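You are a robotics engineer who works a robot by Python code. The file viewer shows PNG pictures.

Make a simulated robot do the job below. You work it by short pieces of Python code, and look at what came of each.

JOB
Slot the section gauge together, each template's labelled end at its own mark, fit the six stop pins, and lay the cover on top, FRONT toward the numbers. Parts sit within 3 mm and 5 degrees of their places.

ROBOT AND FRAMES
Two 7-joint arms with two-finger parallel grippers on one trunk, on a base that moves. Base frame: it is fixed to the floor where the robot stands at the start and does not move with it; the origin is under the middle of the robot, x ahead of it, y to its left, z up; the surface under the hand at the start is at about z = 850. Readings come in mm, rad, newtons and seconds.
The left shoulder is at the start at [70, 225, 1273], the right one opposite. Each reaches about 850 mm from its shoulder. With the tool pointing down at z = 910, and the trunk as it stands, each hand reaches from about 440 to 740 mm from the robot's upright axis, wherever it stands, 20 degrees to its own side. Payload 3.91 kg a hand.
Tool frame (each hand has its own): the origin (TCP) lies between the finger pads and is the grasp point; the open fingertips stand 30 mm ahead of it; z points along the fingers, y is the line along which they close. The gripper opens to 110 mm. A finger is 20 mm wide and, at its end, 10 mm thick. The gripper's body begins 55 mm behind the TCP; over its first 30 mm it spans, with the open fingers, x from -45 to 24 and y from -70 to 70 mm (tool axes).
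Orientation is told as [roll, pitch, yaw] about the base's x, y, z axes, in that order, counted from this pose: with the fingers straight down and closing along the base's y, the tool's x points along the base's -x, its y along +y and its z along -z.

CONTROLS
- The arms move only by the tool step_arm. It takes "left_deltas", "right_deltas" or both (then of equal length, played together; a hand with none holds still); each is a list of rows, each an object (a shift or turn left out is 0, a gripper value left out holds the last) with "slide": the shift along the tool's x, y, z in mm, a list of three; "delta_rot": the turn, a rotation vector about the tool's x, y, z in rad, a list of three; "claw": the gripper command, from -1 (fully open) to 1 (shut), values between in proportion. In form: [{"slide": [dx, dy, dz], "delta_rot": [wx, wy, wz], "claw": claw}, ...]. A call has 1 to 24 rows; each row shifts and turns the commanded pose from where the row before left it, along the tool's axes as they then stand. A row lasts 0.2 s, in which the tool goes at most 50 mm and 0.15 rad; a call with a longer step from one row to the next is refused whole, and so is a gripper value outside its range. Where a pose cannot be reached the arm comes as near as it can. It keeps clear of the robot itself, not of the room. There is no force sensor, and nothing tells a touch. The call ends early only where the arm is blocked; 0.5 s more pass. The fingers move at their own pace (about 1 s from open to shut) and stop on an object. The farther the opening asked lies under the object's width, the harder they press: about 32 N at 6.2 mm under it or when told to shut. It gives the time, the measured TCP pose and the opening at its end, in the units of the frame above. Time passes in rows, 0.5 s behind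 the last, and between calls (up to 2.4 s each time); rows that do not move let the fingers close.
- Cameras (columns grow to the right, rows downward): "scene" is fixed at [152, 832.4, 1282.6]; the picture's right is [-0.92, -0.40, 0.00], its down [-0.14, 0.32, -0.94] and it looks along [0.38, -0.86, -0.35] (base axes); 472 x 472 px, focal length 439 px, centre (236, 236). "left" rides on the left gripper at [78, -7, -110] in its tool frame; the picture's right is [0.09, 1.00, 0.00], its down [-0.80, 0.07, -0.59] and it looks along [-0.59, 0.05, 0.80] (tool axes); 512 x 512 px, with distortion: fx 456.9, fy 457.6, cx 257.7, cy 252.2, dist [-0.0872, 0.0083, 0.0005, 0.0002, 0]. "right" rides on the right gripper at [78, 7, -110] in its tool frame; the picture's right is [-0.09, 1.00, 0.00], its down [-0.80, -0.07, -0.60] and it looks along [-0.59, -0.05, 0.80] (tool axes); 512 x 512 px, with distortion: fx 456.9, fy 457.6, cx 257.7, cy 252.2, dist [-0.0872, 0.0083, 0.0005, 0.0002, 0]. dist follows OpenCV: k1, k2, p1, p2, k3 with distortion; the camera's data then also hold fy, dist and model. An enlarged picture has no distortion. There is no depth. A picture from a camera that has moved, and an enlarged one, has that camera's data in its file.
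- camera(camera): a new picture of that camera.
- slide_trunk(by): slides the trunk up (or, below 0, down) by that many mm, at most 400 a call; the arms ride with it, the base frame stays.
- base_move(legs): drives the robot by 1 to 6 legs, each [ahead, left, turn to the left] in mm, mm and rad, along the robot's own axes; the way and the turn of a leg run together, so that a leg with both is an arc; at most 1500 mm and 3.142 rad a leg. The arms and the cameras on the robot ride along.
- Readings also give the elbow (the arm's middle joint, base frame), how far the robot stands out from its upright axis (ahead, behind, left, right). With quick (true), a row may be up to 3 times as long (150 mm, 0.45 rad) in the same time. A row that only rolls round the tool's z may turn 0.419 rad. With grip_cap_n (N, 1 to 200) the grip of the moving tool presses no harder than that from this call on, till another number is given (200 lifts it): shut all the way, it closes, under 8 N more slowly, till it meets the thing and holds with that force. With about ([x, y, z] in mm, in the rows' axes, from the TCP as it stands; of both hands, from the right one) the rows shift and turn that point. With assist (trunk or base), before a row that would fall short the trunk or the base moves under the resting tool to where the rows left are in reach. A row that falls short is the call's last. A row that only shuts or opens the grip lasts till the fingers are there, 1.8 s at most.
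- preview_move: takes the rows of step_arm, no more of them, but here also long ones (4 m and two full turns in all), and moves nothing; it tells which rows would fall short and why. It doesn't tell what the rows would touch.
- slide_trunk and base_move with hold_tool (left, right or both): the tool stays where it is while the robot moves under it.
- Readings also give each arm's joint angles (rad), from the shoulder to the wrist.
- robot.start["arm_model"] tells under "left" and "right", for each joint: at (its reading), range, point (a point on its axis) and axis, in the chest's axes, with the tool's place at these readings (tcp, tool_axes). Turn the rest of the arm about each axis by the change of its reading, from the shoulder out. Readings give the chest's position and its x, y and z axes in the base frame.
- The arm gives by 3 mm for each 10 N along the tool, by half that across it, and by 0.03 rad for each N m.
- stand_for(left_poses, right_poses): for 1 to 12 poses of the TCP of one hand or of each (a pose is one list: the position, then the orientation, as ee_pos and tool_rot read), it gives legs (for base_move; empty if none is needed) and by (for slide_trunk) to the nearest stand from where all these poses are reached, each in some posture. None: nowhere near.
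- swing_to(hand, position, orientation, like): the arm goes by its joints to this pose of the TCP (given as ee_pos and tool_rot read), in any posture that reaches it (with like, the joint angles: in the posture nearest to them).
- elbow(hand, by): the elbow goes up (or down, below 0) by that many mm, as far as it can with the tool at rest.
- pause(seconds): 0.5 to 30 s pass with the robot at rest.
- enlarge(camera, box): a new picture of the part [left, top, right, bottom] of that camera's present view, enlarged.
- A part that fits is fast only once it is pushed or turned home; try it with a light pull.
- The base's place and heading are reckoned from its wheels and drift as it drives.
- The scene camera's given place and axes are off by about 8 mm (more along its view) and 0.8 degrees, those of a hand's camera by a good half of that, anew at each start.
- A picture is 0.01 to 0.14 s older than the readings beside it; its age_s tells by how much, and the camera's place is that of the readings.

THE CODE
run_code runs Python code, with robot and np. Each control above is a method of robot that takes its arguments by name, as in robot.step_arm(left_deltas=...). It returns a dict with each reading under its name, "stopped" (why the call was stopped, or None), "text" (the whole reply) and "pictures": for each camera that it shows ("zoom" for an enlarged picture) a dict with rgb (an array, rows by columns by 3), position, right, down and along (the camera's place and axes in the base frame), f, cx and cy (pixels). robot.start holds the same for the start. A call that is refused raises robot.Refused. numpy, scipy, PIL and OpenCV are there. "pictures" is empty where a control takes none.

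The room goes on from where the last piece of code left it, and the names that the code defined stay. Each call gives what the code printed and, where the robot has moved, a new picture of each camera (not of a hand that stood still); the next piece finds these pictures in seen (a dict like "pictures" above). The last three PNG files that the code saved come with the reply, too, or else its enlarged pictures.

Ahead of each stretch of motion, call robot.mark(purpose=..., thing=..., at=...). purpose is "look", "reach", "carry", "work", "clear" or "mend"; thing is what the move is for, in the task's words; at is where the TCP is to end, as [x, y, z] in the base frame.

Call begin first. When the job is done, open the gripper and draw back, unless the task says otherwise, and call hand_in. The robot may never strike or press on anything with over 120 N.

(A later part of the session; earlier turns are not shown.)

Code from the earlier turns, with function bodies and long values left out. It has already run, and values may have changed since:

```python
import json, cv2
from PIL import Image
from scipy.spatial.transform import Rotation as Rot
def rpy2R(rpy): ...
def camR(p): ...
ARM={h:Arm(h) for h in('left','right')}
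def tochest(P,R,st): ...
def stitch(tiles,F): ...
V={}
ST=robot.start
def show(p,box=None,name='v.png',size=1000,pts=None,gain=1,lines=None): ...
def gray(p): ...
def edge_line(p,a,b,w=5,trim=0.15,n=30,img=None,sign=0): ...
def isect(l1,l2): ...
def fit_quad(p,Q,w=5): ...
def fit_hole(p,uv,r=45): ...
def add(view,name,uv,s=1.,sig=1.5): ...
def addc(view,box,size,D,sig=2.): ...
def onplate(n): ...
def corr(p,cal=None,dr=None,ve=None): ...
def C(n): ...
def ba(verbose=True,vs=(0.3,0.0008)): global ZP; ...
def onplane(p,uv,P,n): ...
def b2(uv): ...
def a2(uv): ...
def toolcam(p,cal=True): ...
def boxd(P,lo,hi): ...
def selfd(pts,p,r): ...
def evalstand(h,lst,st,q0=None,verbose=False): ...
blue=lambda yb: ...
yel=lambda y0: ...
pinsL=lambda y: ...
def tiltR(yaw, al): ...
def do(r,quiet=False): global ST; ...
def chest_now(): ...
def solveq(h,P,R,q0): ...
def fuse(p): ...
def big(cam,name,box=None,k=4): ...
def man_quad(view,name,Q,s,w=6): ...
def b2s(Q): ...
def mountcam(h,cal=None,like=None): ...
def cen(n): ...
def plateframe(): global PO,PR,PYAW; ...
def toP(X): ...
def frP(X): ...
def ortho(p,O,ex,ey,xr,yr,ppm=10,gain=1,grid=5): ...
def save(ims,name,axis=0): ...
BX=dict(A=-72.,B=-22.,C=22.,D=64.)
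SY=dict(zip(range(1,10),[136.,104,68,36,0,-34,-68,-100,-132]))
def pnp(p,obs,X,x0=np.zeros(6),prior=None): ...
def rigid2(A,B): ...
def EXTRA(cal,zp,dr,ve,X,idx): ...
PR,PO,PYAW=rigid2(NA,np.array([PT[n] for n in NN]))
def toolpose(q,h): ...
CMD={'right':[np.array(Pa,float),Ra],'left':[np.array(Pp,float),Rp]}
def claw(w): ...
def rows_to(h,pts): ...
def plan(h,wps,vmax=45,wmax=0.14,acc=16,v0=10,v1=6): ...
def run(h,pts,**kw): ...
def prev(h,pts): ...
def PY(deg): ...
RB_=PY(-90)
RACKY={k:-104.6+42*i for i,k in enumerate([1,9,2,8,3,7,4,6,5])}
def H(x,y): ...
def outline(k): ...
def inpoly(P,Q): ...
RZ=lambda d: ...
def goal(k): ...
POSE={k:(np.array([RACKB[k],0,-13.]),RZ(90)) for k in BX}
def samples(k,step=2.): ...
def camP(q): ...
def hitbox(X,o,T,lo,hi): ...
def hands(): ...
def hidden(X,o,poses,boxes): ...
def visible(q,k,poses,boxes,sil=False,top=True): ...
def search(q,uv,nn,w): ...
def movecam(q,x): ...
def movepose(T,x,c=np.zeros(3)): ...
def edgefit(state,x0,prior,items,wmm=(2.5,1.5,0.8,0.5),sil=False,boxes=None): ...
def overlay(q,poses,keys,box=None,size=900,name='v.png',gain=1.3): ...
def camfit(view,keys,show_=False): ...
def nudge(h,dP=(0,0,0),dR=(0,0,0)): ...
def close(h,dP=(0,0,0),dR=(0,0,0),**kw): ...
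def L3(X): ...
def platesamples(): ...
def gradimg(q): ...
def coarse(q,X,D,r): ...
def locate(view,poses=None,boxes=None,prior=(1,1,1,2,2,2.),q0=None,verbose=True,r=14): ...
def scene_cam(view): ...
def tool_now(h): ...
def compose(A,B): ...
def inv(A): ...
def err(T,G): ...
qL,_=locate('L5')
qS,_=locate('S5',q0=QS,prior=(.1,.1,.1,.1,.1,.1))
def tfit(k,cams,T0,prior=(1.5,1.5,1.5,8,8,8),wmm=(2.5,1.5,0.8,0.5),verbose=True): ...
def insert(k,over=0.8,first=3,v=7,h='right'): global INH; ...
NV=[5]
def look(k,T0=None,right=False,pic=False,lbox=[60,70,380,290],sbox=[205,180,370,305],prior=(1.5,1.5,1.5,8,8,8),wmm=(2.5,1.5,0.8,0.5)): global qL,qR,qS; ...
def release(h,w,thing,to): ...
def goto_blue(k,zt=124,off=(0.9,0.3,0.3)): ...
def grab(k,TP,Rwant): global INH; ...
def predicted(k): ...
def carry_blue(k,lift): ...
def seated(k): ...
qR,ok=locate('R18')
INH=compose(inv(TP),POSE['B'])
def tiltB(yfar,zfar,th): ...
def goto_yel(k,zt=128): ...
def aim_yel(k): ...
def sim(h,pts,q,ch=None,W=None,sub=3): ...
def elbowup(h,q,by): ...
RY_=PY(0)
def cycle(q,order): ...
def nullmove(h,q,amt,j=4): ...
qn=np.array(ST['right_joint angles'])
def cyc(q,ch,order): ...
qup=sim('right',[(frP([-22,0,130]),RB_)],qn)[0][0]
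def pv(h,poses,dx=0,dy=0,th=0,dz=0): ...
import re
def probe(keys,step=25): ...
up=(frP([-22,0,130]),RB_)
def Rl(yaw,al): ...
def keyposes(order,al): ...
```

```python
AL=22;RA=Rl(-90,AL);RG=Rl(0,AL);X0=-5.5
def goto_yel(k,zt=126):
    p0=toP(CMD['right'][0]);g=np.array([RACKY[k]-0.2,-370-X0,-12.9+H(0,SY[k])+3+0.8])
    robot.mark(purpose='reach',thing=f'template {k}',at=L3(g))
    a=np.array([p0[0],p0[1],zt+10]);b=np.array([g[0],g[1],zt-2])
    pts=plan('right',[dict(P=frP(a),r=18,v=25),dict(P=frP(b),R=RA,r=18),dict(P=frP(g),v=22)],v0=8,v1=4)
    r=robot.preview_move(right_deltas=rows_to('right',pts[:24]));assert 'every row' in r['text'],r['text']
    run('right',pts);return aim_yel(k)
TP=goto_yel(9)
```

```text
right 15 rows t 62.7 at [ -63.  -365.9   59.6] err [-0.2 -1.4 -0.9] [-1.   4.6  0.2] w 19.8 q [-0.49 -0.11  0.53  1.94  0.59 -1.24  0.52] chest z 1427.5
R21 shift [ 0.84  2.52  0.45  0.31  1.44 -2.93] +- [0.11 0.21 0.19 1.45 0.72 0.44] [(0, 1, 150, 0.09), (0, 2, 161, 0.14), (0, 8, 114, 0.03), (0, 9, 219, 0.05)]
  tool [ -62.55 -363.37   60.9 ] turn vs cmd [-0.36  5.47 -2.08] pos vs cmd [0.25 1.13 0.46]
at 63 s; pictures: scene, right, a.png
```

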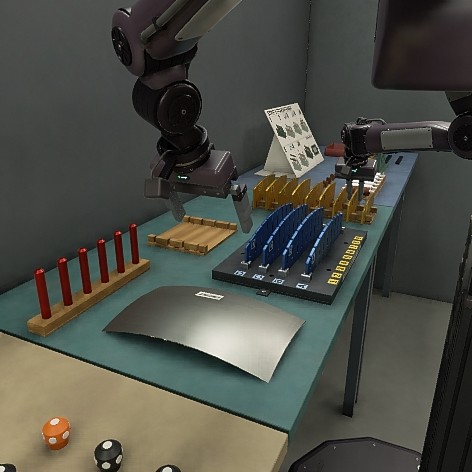

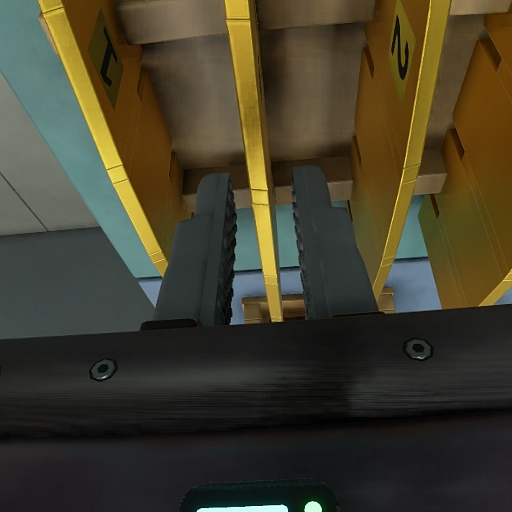

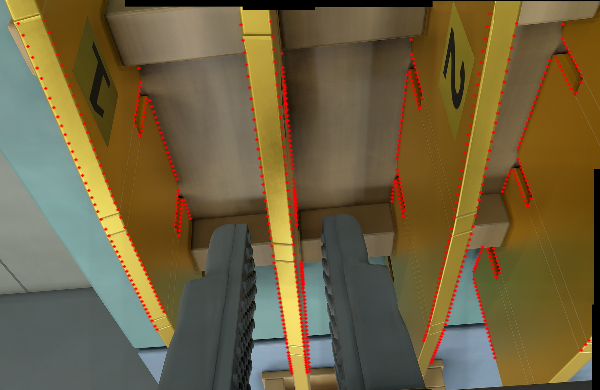

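```python
def grab_yel(k,TP):
    global INH
    P,R=TP;d=np.array([POSE[k][0][0]-P[0],0.7*(-370-X0-P[1]),0])
    dR=Rot.from_matrix(PR.T@RA@R.T).as_rotvec()*1e3
    r=close('right',d,dR*0.8);assert 1<r['right_width']<7
    INH=compose(inv((P+d,PR.T@RA)),POSE[k])
def carry_yel(k,zc=97):
    p0=toP(CMD['right'][0]);G=compose(goal(k),inv(INH));hz=G[0][2];zh=H(22,SY[k])+4.5
    robot.mark(purpose='carry',thing=f'template {k}',at=L3(G[0]))
    a=np.array([p0[0],p0[1],hz+zc+2]);b=np.array([G[0][0],G[0][1]+YB,hz+max(zc+4,zh+16)]);e=np.array([b[0],b[1],hz+zh])
    pts=plan('right',[dict(P=frP(a),r=24,v=28),dict(P=frP(b),R=PR@G[1],r=14),dict(P=frP(e),v=10)],v0=6,v1=4)
    r=robot.preview_move(right_deltas=rows_to('right',pts[:24]));assert 'every row' in r['text'],r['text']
    return run('right',pts)
YB=-0.4
for b in BX:POSE[b]=(np.array([BX[b],YB,0.1]),RZ(90))
def look_yel(k,T0=None,pic=True):
    """fit the held template; the right camera is located on the blue templates"""
    global qL,qS,qR
    NV[0]+=1;n=NV[0];POSE[k]=predicted(k) if T0 is None else T0;T0=POSE[k]
    big('left',f'L{n}',[60,70,380,318],k=4);big('scene',f'S{n}',[215,165,370,300],k=6);big('right',f'R{n}')
    qL,_=locate(f'L{n}',verbose=False);qS=scene_cam(f'S{n}');q0=camP(C(f'R{n}'))
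    q0=dict(q0);others=[j for j in POSE if j!=k and POSE[j][0][1]>-200 and (j in BX or abs(j-k)<=1)]
    x,sd,info=edgefit(lambda x:([movecam(q0,x)],POSE),np.zeros(6),np.array([1,1,1,2,2,2.]),[(0,j) for j in others]);qR=movecam(q0,x)
    TR=compose(toolpose(qR,'right'),INH);print('readings',*err(T0,goal(k)),'| hand camera',*err(TR,goal(k)),'+-',sd[:3])
    T=tfit(k,[qL,qS,qR],TR,(1.5,1.5,1.5,6,6,6));POSE[k]=T
    if pic:save([overlay(qL,POSE,[k],name=None,size=480),overlay(qS,POSE,[k],name=None,size=480),overlay(qR,POSE,[k]+others,name=None,size=520)],'a.png',1)
    else:Image.fromarray(np.zeros((8,8,3),np.uint8)).save('a.png')
    for old in[m for m in V if m[1:].isdigit() and 4<int(m[1:])<n-3]:V.pop(old)
    return T
grab_yel(9,TP);carry_yel(9);T=look_yel(9)
```

```text
right 2 rows t 63.3 at [ -63.6 -364.1   59.9] err [-0.7  1.2 -0.6] [ 3.7  3.5 -2.3] w 4.6 q [-0.48 -0.12  0.55  1.95  0.57 -1.23  0.52] chest z 1427.5
Traceback (most recent call last):
  File "code50", line 31, in <module>
    grab_yel(9,TP);carry_yel(9);T=look_yel(9)
                   ~~~~~~~~~^^^
  File "code50", line 13, in carry_yel
    r=robot.preview_move(right_deltas=rows_to('right',pts[:24]));assert 'every row' in r['text'],r['text']
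                                                                        ^^^^^^^^^^^^^^^^^^^^^^^^
AssertionError: right hand would fall short: row 10, 11, 12, 13, 14, 15, 16, 17, 18, 19, 20 (row 10: the arm would meet the robot's body; short by 9.0 mm and 0.052 rad; another posture of the arm reaches the last pose; with assist the robot looks for a place from which the rows are in reach)
at 63 s; pictures: scene, right
```

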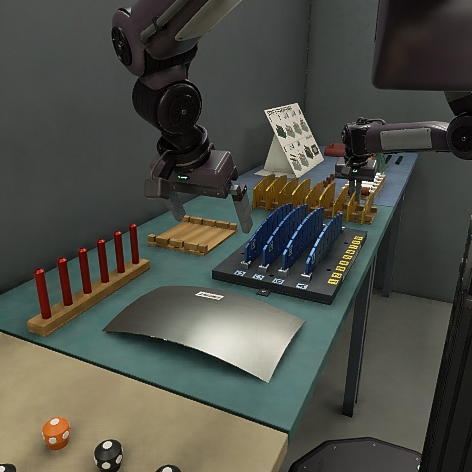

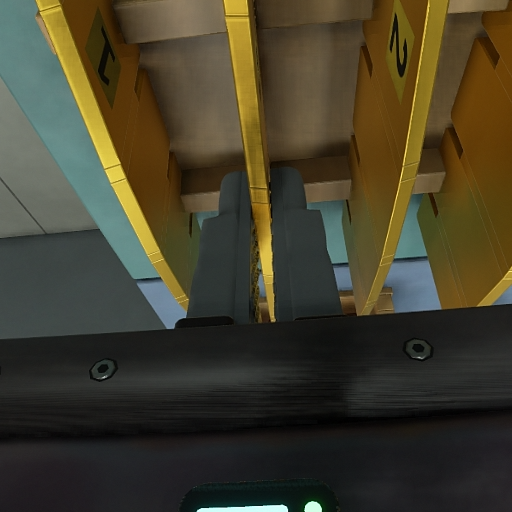

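```python
def carry_pts(k,zc=97,via=None):
    p0=toP(CMD['right'][0]);G=compose(goal(k),inv(INH));hz=G[0][2];zh=H(22,SY[k])+4.5
    a=np.array([p0[0],p0[1],hz+zc+2]);b=np.array([G[0][0],G[0][1]+YB,hz+max(zc+4,zh+16)]);e=np.array([b[0],b[1],hz+zh]);R1=PR@G[1];R0_=CMD['right'][1]
    w=[dict(P=frP(a),r=24,v=28)]
    if via is not None:
        dx,fr,frot=via;m=a+(b-a)*fr+[dx,0,0];w.append(dict(P=frP(m),r=60,R=R0_@Rot.from_rotvec(Rot.from_matrix(R0_.T@R1).as_rotvec()*frot).as_matrix()))
    return plan('right',w+[dict(P=frP(b),R=R1,r=14),dict(P=frP(e),v=10)],v0=6,v1=4)
pts=carry_pts(9);o=sim('right',pts,ST['right_joint angles'])
for i,a in enumerate(o):print(i+1,toP(pts[i][0]).round(0),a[0],a[1][3].round(0))
for zc in(97,86):
  for via in(None,(50,.5,.5),(90,.5,.5),(0,.7,.3),(50,.7,.3),(0,.85,.3)):
    pts=carry_pts(9,zc,via);print(zc,via,len(pts),robot.preview_move(right_deltas=rows_to('right',pts[:24]))['text'][:110])
```

```text
1 [ -63. -365.   73.] [-0.49 -0.1   0.54  1.97  0.59 -1.27  0.51] [ -59. -205. -272.]
2 [ -63. -365.   99.] [-0.53 -0.05  0.51  2.04  0.63 -1.35  0.52] [ -70. -219. -267.]
3 [ -63. -365.  126.] [-0.57  0.02  0.49  2.12  0.67 -1.43  0.54] [ -81. -237. -261.]
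4 [ -63. -365.  152.] [-0.61  0.08  0.48  2.18  0.69 -1.52  0.56] [ -89. -255. -255.]
5 [ -61. -356.  169.] [-0.64  0.11  0.47  2.25  0.69 -1.56  0.58] [ -98. -264. -248.]
6 [ -57. -341.  173.] [-0.66  0.05  0.45  2.29  0.65 -1.52  0.48] [-102. -248. -247.]
7 [ -52. -322.  173.] [-0.68 -0.01  0.43  2.34  0.6  -1.47  0.39] [-108. -229. -245.]
8 [ -47. -302.  173.] [-0.7  -0.07  0.4   2.38  0.55 -1.42  0.29] [-112. -209. -241.]
9 [ -42. -282.  174.] [-0.71 -0.14  0.38  2.41  0.49 -1.37  0.2 ] [-115. -189. -237.]
10 [ -38. -262.  174.] [-0.73 -0.21  0.36  2.44  0.42 -1.33  0.1 ] [-116. -168. -232.]
11 [ -33. -242.  174.] [-0.74 -0.28  0.34  2.46  0.34 -1.3   0.01] [-116. -148. -226.]
12 [ -28. -222.  174.] [-0.76 -0.34  0.32  2.48  0.26 -1.27 -0.08] [-115. -129. -220.]
13 [ -23. -202.  174.] [-0.77 -0.39  0.31  2.49  0.17 -1.26 -0.17] [-114. -113. -214.]
14 [ -18. -182.  174.] [-0.78 -0.4   0.29  2.5   0.08 -1.25 -0.24] [-116. -111. -211.]
15 [ -13. -163.  175.] [-0.79 -0.4   0.27  2.5  -0.01 -1.25 -0.29] [-117. -110. -210.]
16 [  -9. -145.  175.] [-0.79 -0.4   0.26  2.5  -0.09 -1.26 -0.33] [-118. -110. -209.]
17 [  -7. -137.  172.] [-0.78 -0.4   0.28  2.49 -0.16 -1.27 -0.37] [-115. -110. -212.]
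18 [  -6. -133.  166.] [-0.78 -0.4   0.27  2.47 -0.19 -1.25 -0.33] [-116. -110. -211.]
19 [  -6. -132.  157.] [-0.79 -0.4   0.28  2.45 -0.22 -1.22 -0.29] [-117. -110. -210.]
20 [  -6. -132.  148.] [-0.79 -0.4   0.28  2.42 -0.25 -1.2  -0.25] [-117. -111. -210.]
97 None 20 right hand would fall short: row 10, 11, 12, 13, 14, 15, 16, 17, 18, 19, 20 (row 10: the arm would meet the ro
97 (50, 0.5, 0.5) 20 every row is in reach
97 (90, 0.5, 0.5) 20 every row is in reach
97 (0, 0.7, 0.3) 20 every row is in reach
97 (50, 0.7, 0.3) 20 every row is in reach
97 (0, 0.85, 0.3) 20 every row is in reach
86 None 18 every row is in reach
86 (50, 0.5, 0.5) 18 every row is in reach
86 (90, 0.5, 0.5) 18 every row is in reach
86 (0, 0.7, 0.3) 18 every row is in reach
86 (50, 0.7, 0.3) 19 every row is in reach
86 (0, 0.85, 0.3) 19 every row is in reach
at 63 s; pictures: scene
```

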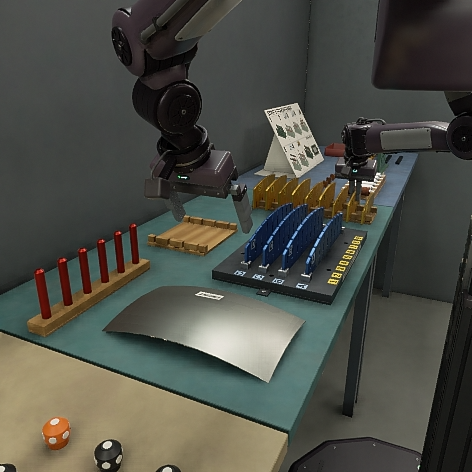

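```python
def dense(P0,R0_,keys,step=30):
    pts=[]
    for P,R in keys:
        w=Rot.from_matrix(R0_.T@R).as_rotvec();n=int(max(np.linalg.norm(P-P0)/step,np.linalg.norm(w)/0.15))+1
        pts+=[(P0+(P-P0)*s,R0_@Rot.from_rotvec(w*s).as_matrix(),None) for s in np.linspace(0,1,n+1)[1:]];P0,R0_=P,R
    return pts
qn=np.array(ST['right_joint angles']);lo,hi=ARM['right'].rg.T
for dx,dy,th in[(-60,0,0),(-85,0,0),(-100,0,0),(-100,-30,0),(-70,0,-0.2),(-50,0,-0.35),(-100,-50,-0.15)]:
    cp,cR=chest_now();ch=(cp+[dx,dy,0],Rot.from_euler('z',th).as_matrix()@cR);out=[];q=qn;P0,R0_=CMD['right']
    for k in(9,8,7,6,5,4,3,2,1):
        ks=keyposes([k],22)[(2 if k==9 else 0):];o=sim('right',dense(P0,R0_,ks,60),q,ch);P0,R0_=ks[-1];q=o[-1][0];Q=np.array([a[0] for a in o])
        out.append((k,round(max(a[1][3][1] for a in o)),round(float(np.minimum(Q-lo,hi-Q).min()),2),int(np.minimum(Q-lo,hi-Q).min(0).argmin())+1))
    print((dx,dy,th),out)
    print('    ',[('ok' if 'every' in t else t[33:90]) for t in[pv('right',keyposes(o_,22)[2:],dx,dy,th) for o_ in([9,8,7],[9,6,5],[9,2,1])]])
```

```text
(-60, 0, 0) [(9, -139, 0.1, 2), (8, -152, 0.16, 2), (7, -163, 0.19, 4), (6, -167, 0.0, 5), (5, -218, 0.0, 5), (4, -269, 0.0, 5), (3, -261, 0.0, 5), (2, -228, 0.0, 5), (1, -172, 0.14, 5)]
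     ['ok', 'ok', 'ok']
(-85, 0, 0) [(9, -151, 0.15, 2), (8, -161, 0.19, 2), (7, -166, 0.22, 2), (6, -156, 0.03, 5), (5, -99, 0.0, 2), (4, -97, 0.0, 2), (3, -96, 0.0, 2), (2, -95, 0.0, 2), (1, -94, 0.0, 2)]
     ['ok', 'ok', 'ok']
(-100, 0, 0) [(9, -159, 0.17, 2), (8, -167, 0.21, 2), (7, -169, 0.23, 2), (6, -155, 0.07, 5), (5, -212, 0.16, 5), (4, -302, 0.36, 6), (3, -297, 0.33, 6), (2, -284, 0.36, 6), (1, -265, 0.27, 4)]
     ['ok', 'ok', 'ok']
(-100, -30, 0) [(9, -189, 0.27, 4), (8, -202, 0.23, 6), (7, -209, 0.26, 6), (6, -204, 0.13, 5), (5, -98, 0.0, 2), (4, -97, 0.0, 2), (3, -95, 0.0, 2), (2, -94, 0.0, 2), (1, -93, 0.0, 2)]
     ['ok', 'ok', 'ok']
(-70, 0, -0.2) [(9, -191, 0.3, 2), (8, -199, 0.27, 6), (7, -198, 0.32, 6), (6, -177, 0.07, 5), (5, -115, 0.0, 2), (4, -324, 0.0, 5), (3, -220, 0.0, 5), (2, -213, 0.0, 5), (1, -205, 0.0, 5)]
     ['ok', '12 (row 12: the arm is stretched; short by 18.0 mm and 0.', 'ok']
(-50, 0, -0.35) [(9, -207, 0.31, 6), (8, -212, 0.27, 6), (7, -208, 0.34, 6), (6, -172, 0.0, 5), (5, -136, 0.0, 1), (4, -125, 0.0, 3), (3, -112, 0.0, 3), (2, -96, 0.0, 3), (1, -92, 0.0, 2)]
     ['ok', '12 (row 12: the arm is stretched; short by 46.0 mm and 0.', 'ok']
(-100, -50, -0.15) [(9, -230, 0.24, 6), (8, -237, 0.2, 6), (7, -237, 0.26, 6), (6, -220, 0.22, 5), (5, -184, 0.0, 3), (4, -154, 0.01, 3), (3, -131, 0.0, 3), (2, -116, 0.0, 3), (1, -98, 0.0, 3)]
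     ['ok', '12 (row 12: the arm is stretched; short by 25.0 mm and 0.', 'ok']
at 63 s; pictures: scene
```

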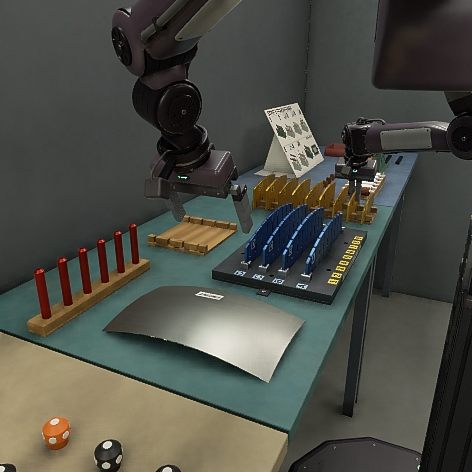

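```python
LEAN={9:22,8:15,7:14,6:12,5:12,4:12,3:12,2:15,1:20}
for dx,dy,th in[(-60,-40,0),(-70,-60,0),(-80,-80,0),(-60,-40,-0.12)]:
    cp,cR=chest_now();ch=(cp+[dx,dy,0],Rot.from_euler('z',th).as_matrix()@cR);out=[];q=qn;P0,R0_=CMD['right']
    for k in(9,8,7,6,5,4,3,2,1):
        ks=keyposes([k],LEAN[k])[(2 if k==9 else 0):];o=sim('right',dense(P0,R0_,ks,60),q,ch);P0,R0_=ks[-1];q=o[-1][0];Q=np.array([a[0] for a in o])
        out.append((k,round(max(a[1][3][1] for a in o)),round(float(np.minimum(Q-lo,hi-Q).min()),2),int(np.minimum(Q-lo,hi-Q).min(0).argmin())+1))
    print((dx,dy,th),out)
    print('    ',[('ok' if 'every' in t else t[33:90]) for t in[pv('right',sum([keyposes([k],LEAN[k]) for k in o_],[])[2:],dx,dy,th) for o_ in([9,8,7],[9,6,5],[9,4,3],[9,2,1])]])
```

```text
(-60, -40, 0) [(9, -203, 0.17, 4), (8, -229, 0.21, 6), (7, -267, 0.2, 6), (6, -279, 0.2, 6), (5, -281, 0.2, 6), (4, -271, 0.15, 6), (3, -260, 0.11, 6), (2, -218, 0.0, 5), (1, -151, 0.0, 5)]
     ['ok', 'ok', 'ok', 'ok']
(-70, -60, 0) [(9, -233, 0.2, 4), (8, -255, 0.18, 6), (7, -275, 0.18, 6), (6, -273, 0.19, 6), (5, -273, 0.19, 6), (4, -266, 0.14, 6), (3, -254, 0.09, 6), (2, -221, 0.0, 5), (1, -169, 0.0, 5)]
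     ['ok', 'ok', 'ok', 'ok']
(-80, -80, 0) [(9, -259, 0.23, 4), (8, -266, 0.16, 6), (7, -279, 0.16, 6), (6, -267, 0.19, 6), (5, -267, 0.19, 6), (4, -254, 0.13, 6), (3, -237, 0.07, 6), (2, -228, 0.0, 5), (1, -195, 0.0, 5)]
     ['ok', 'ok', 'ok', 'ok']
(-60, -40, -0.12) [(9, -224, 0.24, 4), (8, -247, 0.19, 6), (7, -264, 0.2, 6), (6, -254, 0.21, 6), (5, -256, 0.19, 6), (4, -246, 0.13, 6), (3, -235, 0.04, 5), (2, -224, 0.0, 5), (1, -186, 0.0, 5)]
     ['ok', 'ok', 'ok', 'ok']
at 63 s; pictures: scene
```

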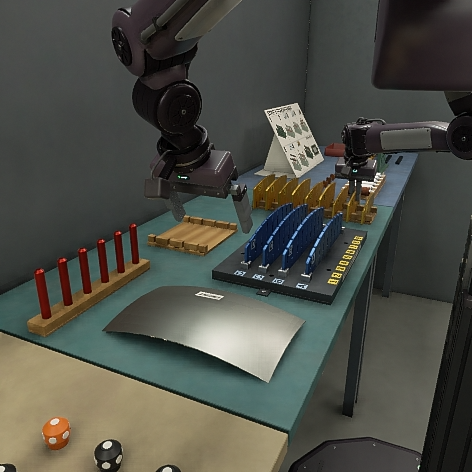

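```python
p0=toP(CMD['right'][0]);G=compose(goal(9),inv(INH))
robot.mark(purpose='carry',thing='template 9',at=L3(G[0]))
run('right',plan('right',[dict(P=frP([p0[0],p0[1],G[0][2]+96]),v=28)],v0=6,v1=6))
r=do(robot.base_move(legs=[[-70,-55,0]],hold_tool='both'))
for h in CMD:print(h,(np.array(r[h+'_ee_pos'])-CMD[h][0])@PR,Rot.from_matrix(rpy2R(r[h+'_tool_rot'])@CMD[h][1].T).as_rotvec()*1e3)
POSE[9]=predicted(9)
NV[0]+=1;n=NV[0];big('left',f'L{n}',[60,70,380,318],k=4);qL,_=locate(f'L{n}',prior=(4,4,1,2,2,8),r=40)
overlay(qL,POSE,list(BX),size=700,name='a.png');0
```

```text
right 5 rows t 64.8 at [ -63.2 -365.1  170.3] err [-0.4  0.2  0.5] [ 3.7  1.6 -2.5] w 4.6 q [-0.64  0.12  0.48  2.24  0.71 -1.58  0.58] chest z 1427.5
t: 67.4
left_ee_pos: [440.7, 256.2, 1074.7]
left_tool_rot: [-0.002, -0.523, -1.621]
left_width: 109.8
left_joint angles: [0.66, 1.335, -0.899, 1.777, -1.23, 0.271, 0.304]
left_elbow: [173.3, 460.0, 1369.7]
right_ee_pos: [325.5, -487.7, 1040.8]
right_tool_rot: [0.001, -0.38, -1.607]
right_width: 4.6
right_joint angles: [-0.585, 0.461, 0.166, 2.208, 0.702, -1.723, 1.014]
right_elbow: [-18.4, -415.6, 1195.5]
trunk travel left (down, up): [-923.0, 17.0]
robot x, y, heading: [38.7, -55.1, 0.001]
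stands out: [473.0, 265.0, 583.0, 453.0]
chest position: [43.6, -53.2, 1427.1]
chest axes: [[1.0, 0.0001, -0.0026], [-0.0001, 1.0, -0.0008], [0.0026, 0.0008, 1.0]]
right [-0.3   0.69  0.76] [ 3.81  3.32 -3.26]
left [ 0.66  1.22 -0.3 ] [0.69 1.7  1.16]
L23 n 481 med px 0.19 shift [ 1.34  0.69 -0.52 -0.36 -0.55 -0.95] +- [0.08 0.06 0.08 0.13 0.18 0.11]
at 67 s; pictures: scene, right, a.png
```

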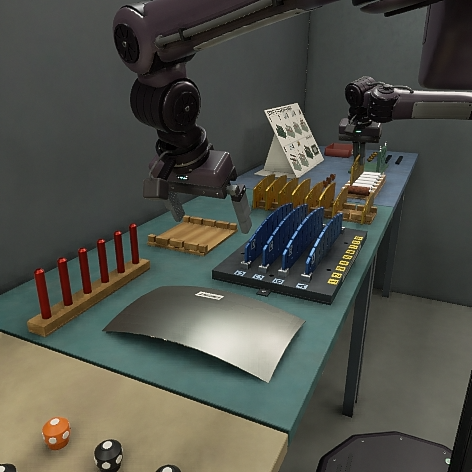

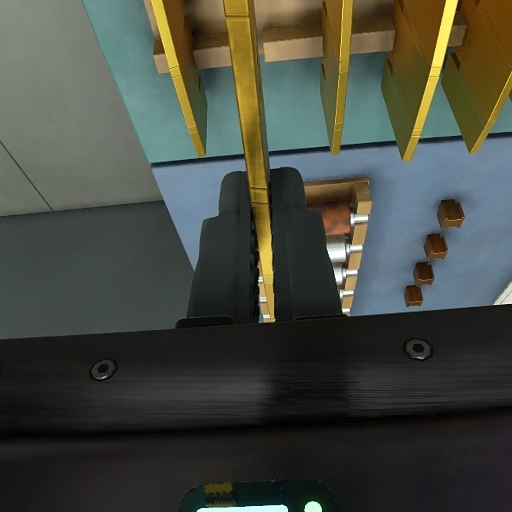

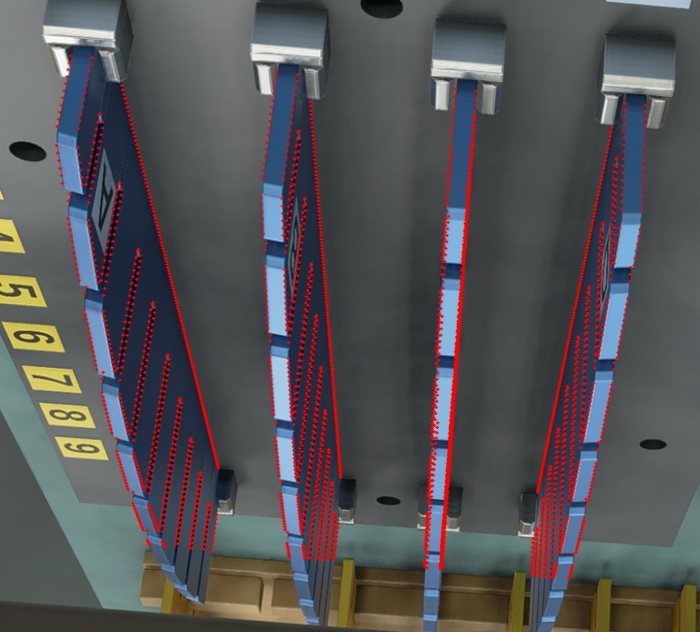

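```python
big('scene',f'S{n}',[215,165,370,300],k=6);qS=scene_cam(f'S{n}')
for b in BX:POSE[b]=tfit(b,[qL,qS],POSE[b],(.3,.4,.2,1,10,2),wmm=(1.2,0.8,0.5))
def carry_yel(k,zc=97,lifted=False,xb=0.):
    p0=toP(CMD['right'][0]);G=compose(goal(k),inv(INH));hz=G[0][2];zh=H(22,SY[k])+4.5
    robot.mark(purpose='carry',thing=f'template {k}',at=L3(G[0]))
    a=np.array([p0[0],p0[1],hz+zc+2]);b=np.array([G[0][0]+xb,G[0][1]+YB,hz+max(zc+2,zh+16)]);e=np.array([b[0],b[1],hz+zh])
    pts=plan('right',([] if lifted else [dict(P=frP(a),r=24,v=28)])+[dict(P=frP(b),R=PR@G[1],r=14),dict(P=frP(e),v=10)],v0=6,v1=4)
    r=robot.preview_move(right_deltas=rows_to('right',pts[:24]));assert 'every row' in r['text'],r['text']
    return run('right',pts)
carry_yel(9,lifted=True,xb=-0.7);T=look_yel(9)
```

```text
A ['L23', 'S23'] off [ 0.24 -0.28  0.31] [ 0.1  -0.04 -0.06] +- [0.01 0.06 0.04 0.51 0.53 0.13] [(648, 0.06), (740, 0.07)]
B ['L23', 'S23'] off [ 0.25 -0.46  0.35] [-0.53 -0.1   0.06] +- [0.01 0.06 0.05 0.52 0.47 0.13] [(698, 0.09), (871, 0.08)]
C ['L23', 'S23'] off [-0.3   0.58  0.57] [-0.36  3.77 -1.05] +- [0.02 0.07 0.07 0.63 0.57 0.15] [(846, 0.11), (782, 0.12)]
D ['L23', 'S23'] off [ 0.17 -0.44  0.1 ] [-0.33 -1.92 -0.33] +- [0.02 0.08 0.07 0.59 0.58 0.16] [(703, 0.13), (662, 0.1)]
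right 16 rows t 71.0 at [  -7.  -131.6  150. ] err [-0.5  0.8  1.5] [ 1.9  5.  -2. ] w 4.6 q [-0.57  0.2  -0.16  2.3   0.12 -1.33  0.17] chest z 1427.1
readings [-1.76  0.1  75.48] [ 0.61  5.59 -2.2 ] | hand camera [-3.78  0.21 74.97] [  0.7    6.56 -12.55] +- [0.2 0.2 0.2]
9 ['L24', 'S24', 'R24'] off [-2.87 -0.1  75.  ] [ -1.5    5.53 -11.31] +- [0.04 0.05 0.05 1.66 0.96 1.21] [(403, 0.21), (136, 0.07)]
Traceback (most recent call last):
  File "code55", line 11, in <module>
    carry_yel(9,lifted=True,xb=-0.7);T=look_yel(9)
                                       ~~~~~~~~^^^
  File "code50", line 27, in look_yel
    if pic:save([overlay(qL,POSE,[k],name=None,size=480),overlay(qS,POSE,[k],name=None,size=480),overlay(qR,POSE,[k]+others,name=None,size=520)],'a.png',1)
                 ~~~~~~~^^^^^^^^^^^^^^^^^^^^^^^^^^^^^^^^
  File "code28", line 109, in overlay
    uv=np.concatenate(uv);Hh,W=q['rgb'].shape[:2]
ValueError: need at least one array to concatenate
at 71 s; pictures: scene, right, 655_zoom.png, 656_zoom.png, 657_zoom.png
```

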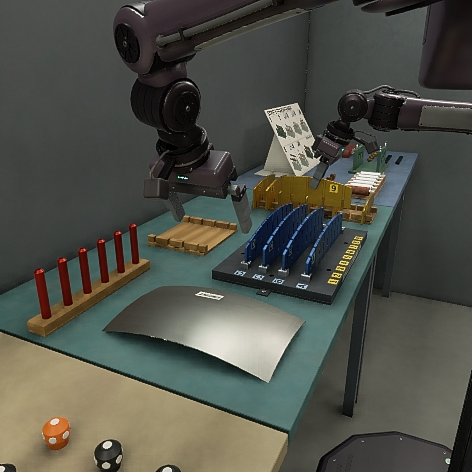

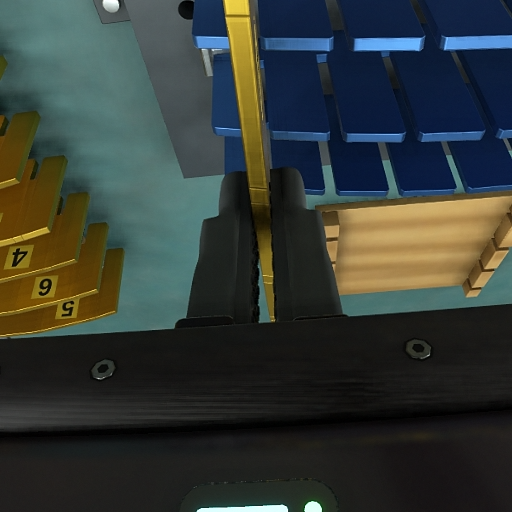

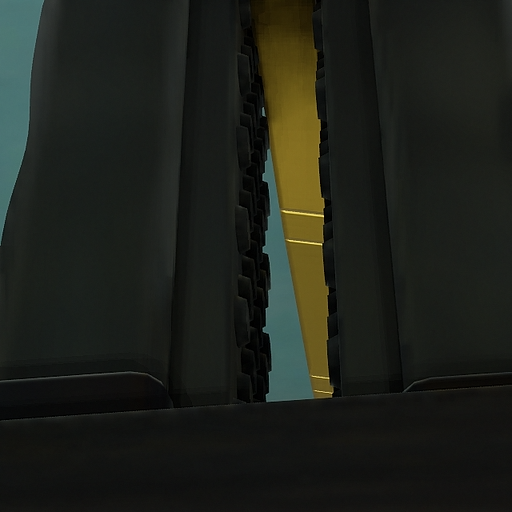

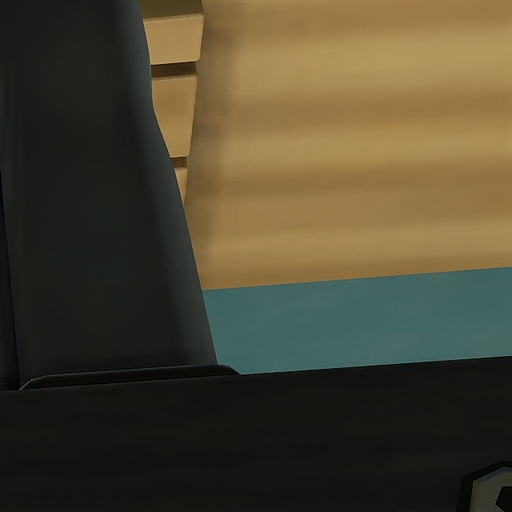

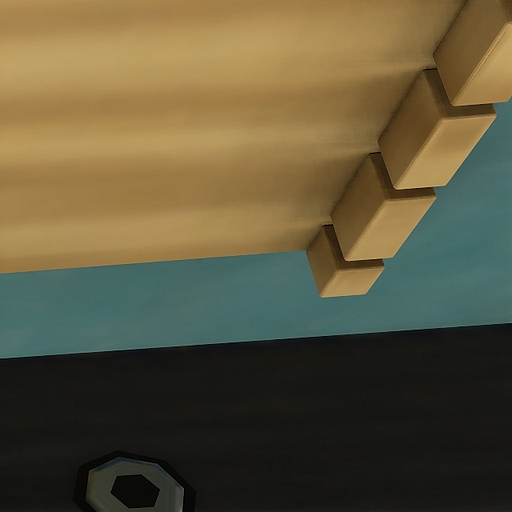

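```python
POSE['C']=(np.array([22.2,-0.4,0.3]),RZ(90))
_ov=overlay
def overlay(q,poses,keys,box=None,size=900,name='v.png',gain=1.3):
    try:return _ov(q,poses,keys,box,size,name,gain)
    except ValueError:return np.zeros((8,8,3),np.uint8)
def refit(k,T0,pic=True,n=None):
    global qR
    n=n or NV[0];POSE[k]=T0;q0=camP(C(f'R{n}'));others=[j for j in POSE if j!=k and POSE[j][0][1]>-200 and (j in BX or abs(j-k)<=1)]
    x,sd,info=edgefit(lambda x:([movecam(q0,x)],POSE),np.zeros(6),np.array([1,1,1,1.5,1.5,1.5]),[(0,j) for j in others]);qR=movecam(q0,x)
    TR=compose(toolpose(qR,'right'),INH);print('readings',*err(T0,goal(k)),'| hand camera',*err(TR,goal(k)),'shift',x,[i[1:] for i in info])
    T=tfit(k,[qL,qS,qR],TR,(1.5,1.5,1.5,6,6,6));POSE[k]=T
    if pic:save([overlay(qL,POSE,[k],name=None,size=480),overlay(qS,POSE,[k],name=None,size=520),overlay(qR,POSE,[k]+others,name=None,size=600)],'a.png',1)
    else:Image.fromarray(np.zeros((8,8,3),np.uint8)).save('a.png')
    return T
T=refit(9,predicted(9),n=24)
overlay(qR,POSE,[9,'B','C','D'],[700,0,2172,900],1200,'b.png');overlay(qS,POSE,[9],None,1000,'a.png');0
```

```text
readings [-1.76  0.1  75.48] [ 0.61  5.59 -2.2 ] | hand camera [-2.75 -0.94 74.48] [0.37 3.58 0.28] shift [-1.3  -1.3  -1.24 -0.23 -2.01  2.47] [('B', 164, 0.1), ('C', 380, 0.12), ('D', 246, 0.15)]
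9 ['L24', 'S24', 'R24'] off [-2.42 -1.97 74.42] [ -3.56   4.57 -10.17] +- [0.04 0.04 0.05 1.36 0.94 0.8 ] [(397, 0.24), (209, 0.17)]
at 71 s; pictures: b.png, a.png
```

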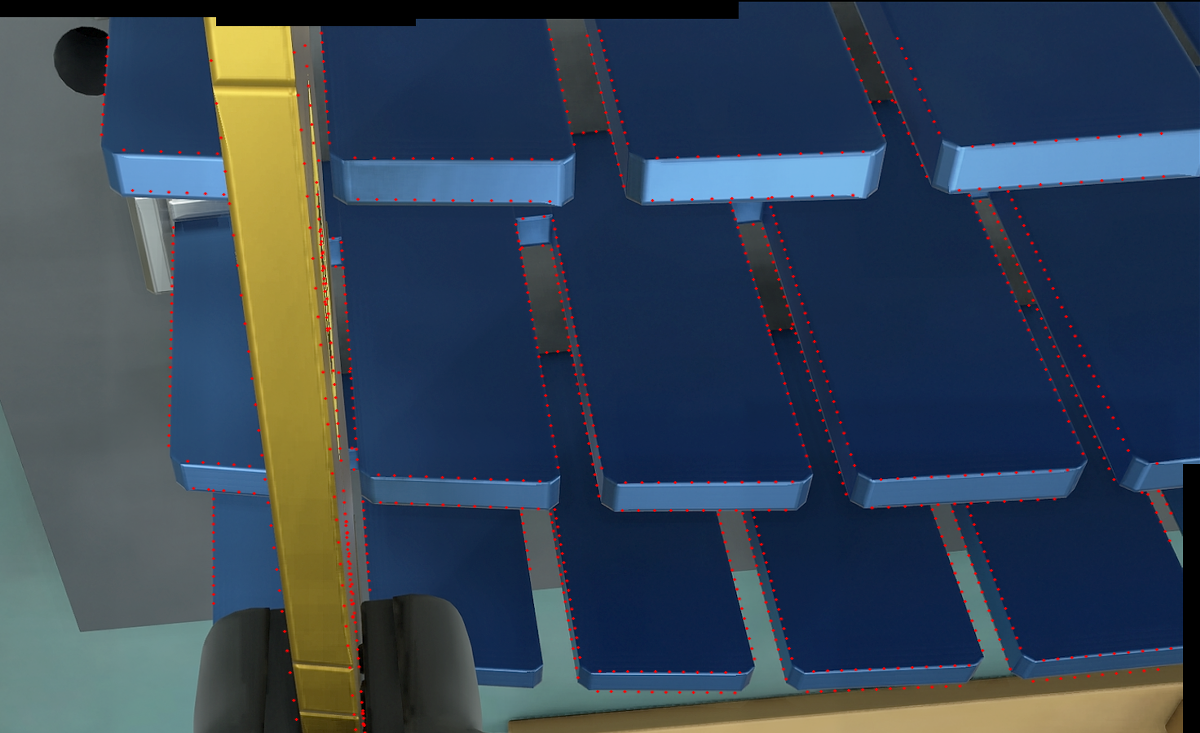

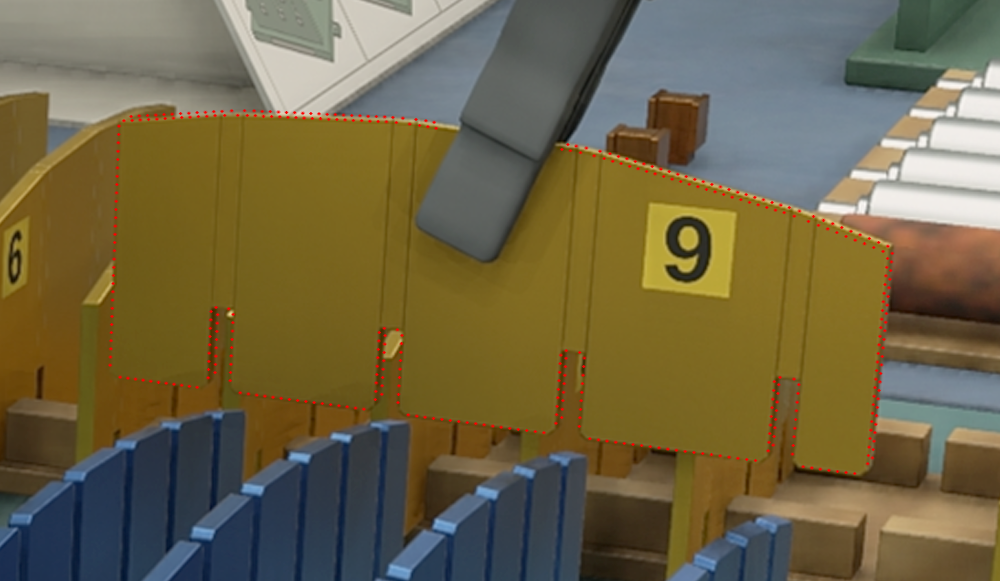

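```python
def H(x,y):return 81.7-0.00098*(y+24)**2-0.00146*(x-16.3)**2
OUT={k:outline(k) for k in list(BX)+list(SY)};SAMP={k:samples(k) for k in OUT}
_vis=visible
def visible(q,k,poses,boxes,sil=False,top=True):
    i=_vis(q,k,poses,boxes,sil,top)
    if not len(i):return i
    S,D,N1,N2,TOP=SAMP[k];t,R=poses[k];v=(q['position']-(S[i]@R.T+t))@R;v/=np.linalg.norm(v,axis=1)[:,None]
    return i[(np.abs(v[:,1])>0.09)|TOP[i]|((v*N2[i]).sum(1)>0.3)]
def refit(k,pic=True,n=None,wmm=(2.5,1.5,0.8,0.5),inp=(1.5,1.5,8)):
    global qR,INH,TOOL
    n=n or NV[0];q0=camP(C(f'R{n}'));T0=toolpose(q0,'right');POSE[k]=compose(T0,INH);m=mountcam('right')
    others=[j for j in POSE if j!=k and POSE[j][0][1]>-200 and (j in BX or abs(j-k)<=1)];c=inv(INH)[0]
    def parts(x):
        T=movepose(T0,x[:6]);dR=cv2.Rodrigues(x[9:]*1e-3)[0];I=compose(INH,(c+x[6:9]-dR@c,dR));return T,I
    def state(x):
        T,I=parts(x);q=dict(q0);R=T[1]@camR(m);q.update(position=T[0]+T[1]@m['position'],right=R[:,0],down=R[:,1],along=R[:,2])
        return [q,qL,qS],{**POSE,k:compose(T,I)}
    pr=np.array([1,1,1,1.5,1.5,1.5,inp[0],.15,inp[1],1.5,inp[2],1.5])
    x,_,_=edgefit(state,np.zeros(12),pr,[(0,j) for j in others],(2.5,1.5,0.8))
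    x,sd,info=edgefit(state,x,pr,[(0,j) for j in others]+[(0,k),(1,k),(2,k)],wmm)
    cams,ps=state(x);qR=cams[0];TOOL,INH=parts(x);print('  readings',*err(POSE[k],goal(k)),'hand',x[:6].round(1),'in hand',x[6:].round(1),[i[2:] for i in info])
    POSE[k]=ps[k];print(k,'off',*err(POSE[k],goal(k)),'| tool-cmd',(TOOL[0]-toP(CMD['right'][0])).round(1))
    if pic:save([overlay(qL,POSE,[k],name=None,size=420),overlay(qS,POSE,[k],name=None,size=480),overlay(qR,POSE,[k]+others,[750,0,1550,900],name=None,size=480)],'a.png',1)
    else:Image.fromarray(np.zeros((8,8,3),np.uint8)).save('a.png')
    return POSE[k]
def look_yel(k,pic=True,**kw):
    global qL,qS
    NV[0]+=1;n=NV[0]
    big('left',f'L{n}',[60,70,380,318],k=4);big('scene',f'S{n}',[215,165,370,300],k=6);big('right',f'R{n}')
    POSE[k]=compose(toolpose(camP(C(f'R{n}')),'right'),INH)
    qL,_=locate(f'L{n}',verbose=False);qS=scene_cam(f'S{n}')
    for old in[m for m in V if m[1:].isdigit() and 4<int(m[1:])<n-3]:V.pop(old)
    return refit(k,pic,n,**kw)
T=refit(9,n=24);overlay(qR,POSE,[9,'B','C','D'],[800,0,1500,900],900,'b.png');0
```

```text
readings [-1.76  0.1  75.48] [ 0.61  5.59 -2.2 ] hand [-0.8 -0.8 -1.4 -2.4  0.   3. ] in hand [-0.3 -0.2  0.6 -0.6 -4.6 -1.2] [(177, 0.12), (384, 0.11), (240, 0.14), (106, 0.07), (407, 0.18)]
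9 off [-2.53 -1.06 74.71] [-2.38  1.03 -0.36] | tool-cmd [-1.4 -0.3 -0.6]
at 71 s; pictures: a.png, b.png
```

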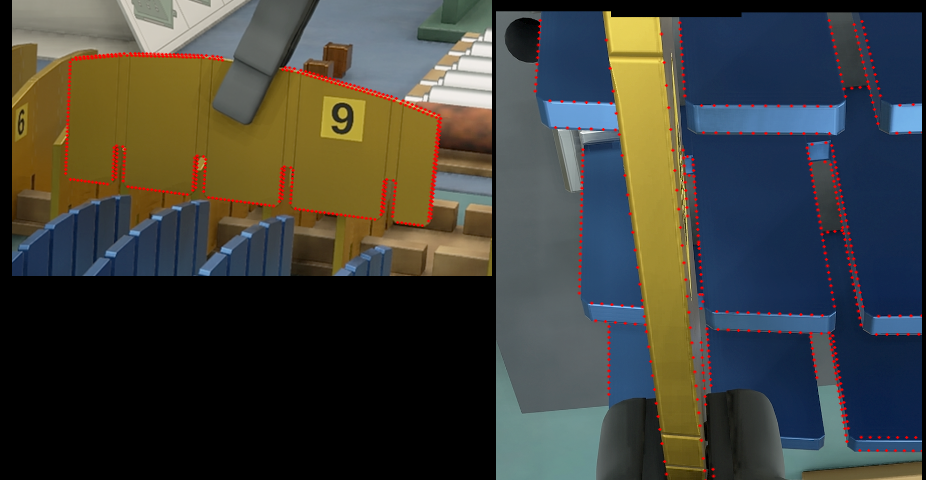

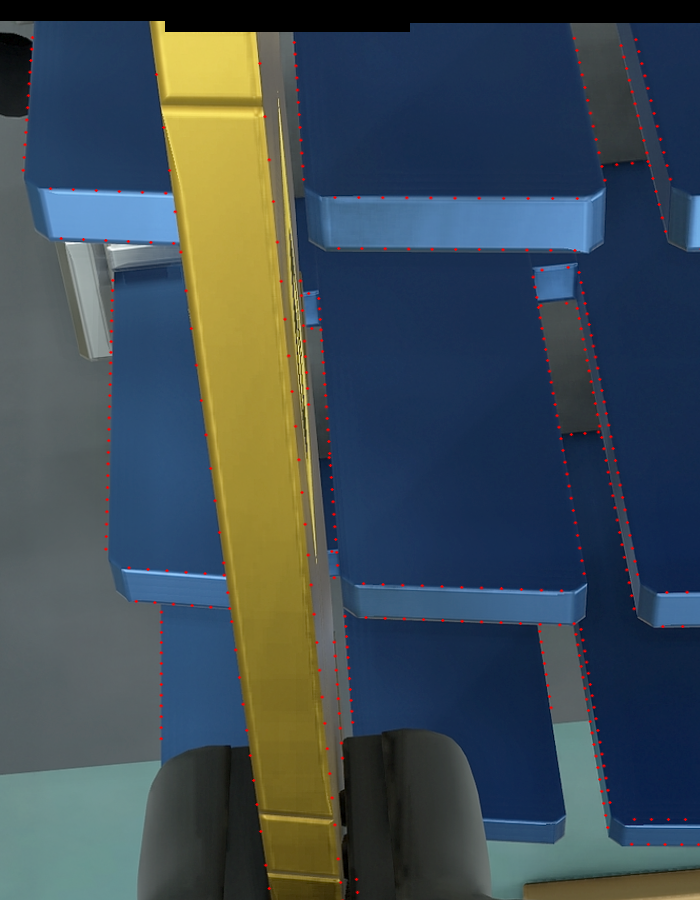

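```python
XB=0.2
def lower(k,z,v=10,first=2.5,gain=1.0):
    h='right';G=goal(k);G=(G[0]+[XB,YB,0],G[1]);dP,dR=err(POSE[k],G);P,R=CMD[h];tp=toP(P);o=POSE[k][0]
    dRm=Rot.from_rotvec(-dR*1e-3*gain).as_matrix();p1=o+dRm@(tp-o)-gain*np.array([dP[0],dP[1],0]);R1=PR@dRm@PR.T@R
    a=[(frP(p1-[0,0,first*0.4]),R1,None),(frP(p1-[0,0,first]),R1,None)];keep=CMD[h];CMD[h]=[a[-1][0],R1]
    b=plan(h,[dict(P=frP(p1-[0,0,dP[2]-z]),v=v)],v0=3,v1=2,acc=4);CMD[h]=keep
    return run(h,a+b)
r=lower(9,23.5);T=look_yel(9,inp=(.7,.7,5))
```

```text
right 9 rows t 73.2 at [  -3.9 -131.5   97.6] err [-0.   0.4  0.3] [-0.5  6.  -2.4] w 4.6 q [-0.56  0.18 -0.17  2.15  0.12 -1.2   0.17] chest z 1427.1
  readings [ 2.45  0.04 24.75] [ 0.49  0.9  -3.42] hand [-1.3 -0.1 -0.4 -1.7  0.7  2.6] in hand [-0.  -0.  -0.1  0.8 -1.   0.5] [(259, 0.09), (204, 0.02), (133, 0.08), (69, 0.04), (82, 0.09), (221, 0.3)]
9 off [ 1.16 -0.08 24.29] [-0.47  0.54 -0.31] | tool-cmd [-0.4  0.   0.3]
at 73 s; pictures: scene, right, a.png
```

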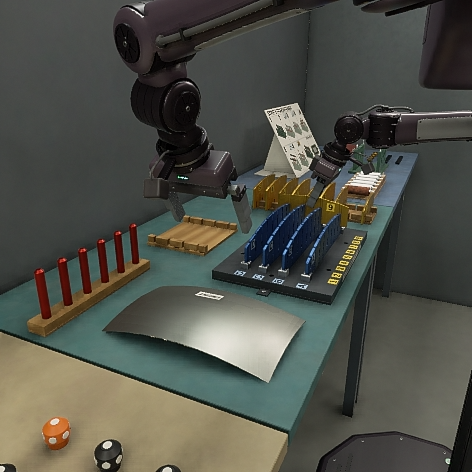

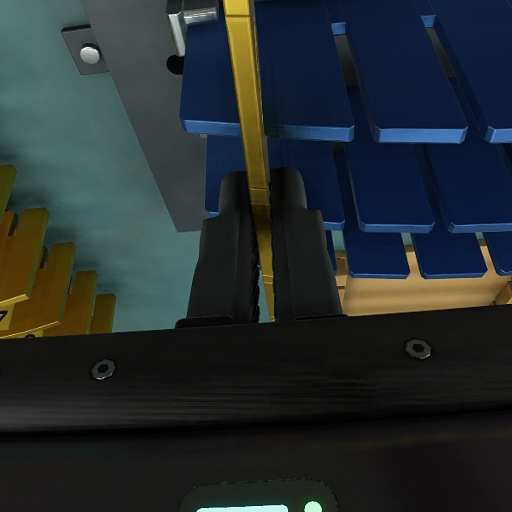

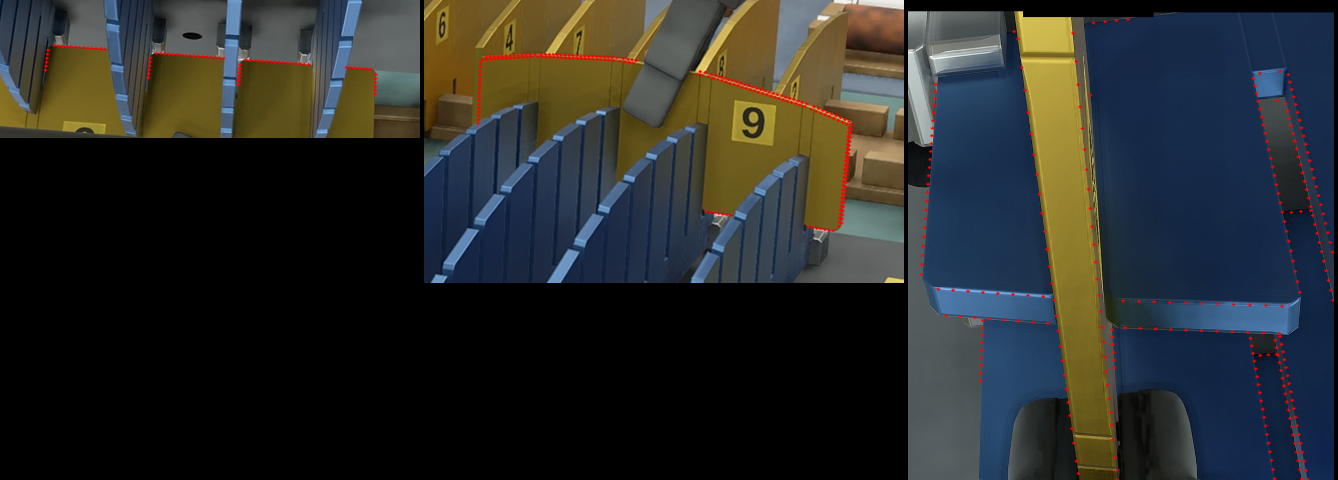

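```python
r=lower(9,-0.8,v=7,gain=0.85);T=look_yel(9,inp=(.7,.7,5))
```

```text
right 6 rows t 74.7 at [  -4.6 -131.8   75.3] err [0.1 0.5 3.1] [-0.   0.5 -3.3] w 4.6 q [-0.57  0.17 -0.17  2.08  0.11 -1.12  0.18] chest z 1427.2
  readings [0.99 0.55 2.34] [ 2.42 -6.51 -2.76] hand [-0.9 -0.6 -1.7 -0.1 -1.7  2.9] in hand [-0.5  0.  -0.1 -0.   2.4  0.5] [(29, 0.15), (313, 0.07), (133, 0.06), (13, 0.04), (76, 0.02), (87, 0.09), (222, 0.28)]
9 off [-0.52 -0.02  0.55] [ 2.31 -5.86  0.55] | tool-cmd [-1.2  0.2  1.7]
at 75 s; pictures: scene, right, a.png
```

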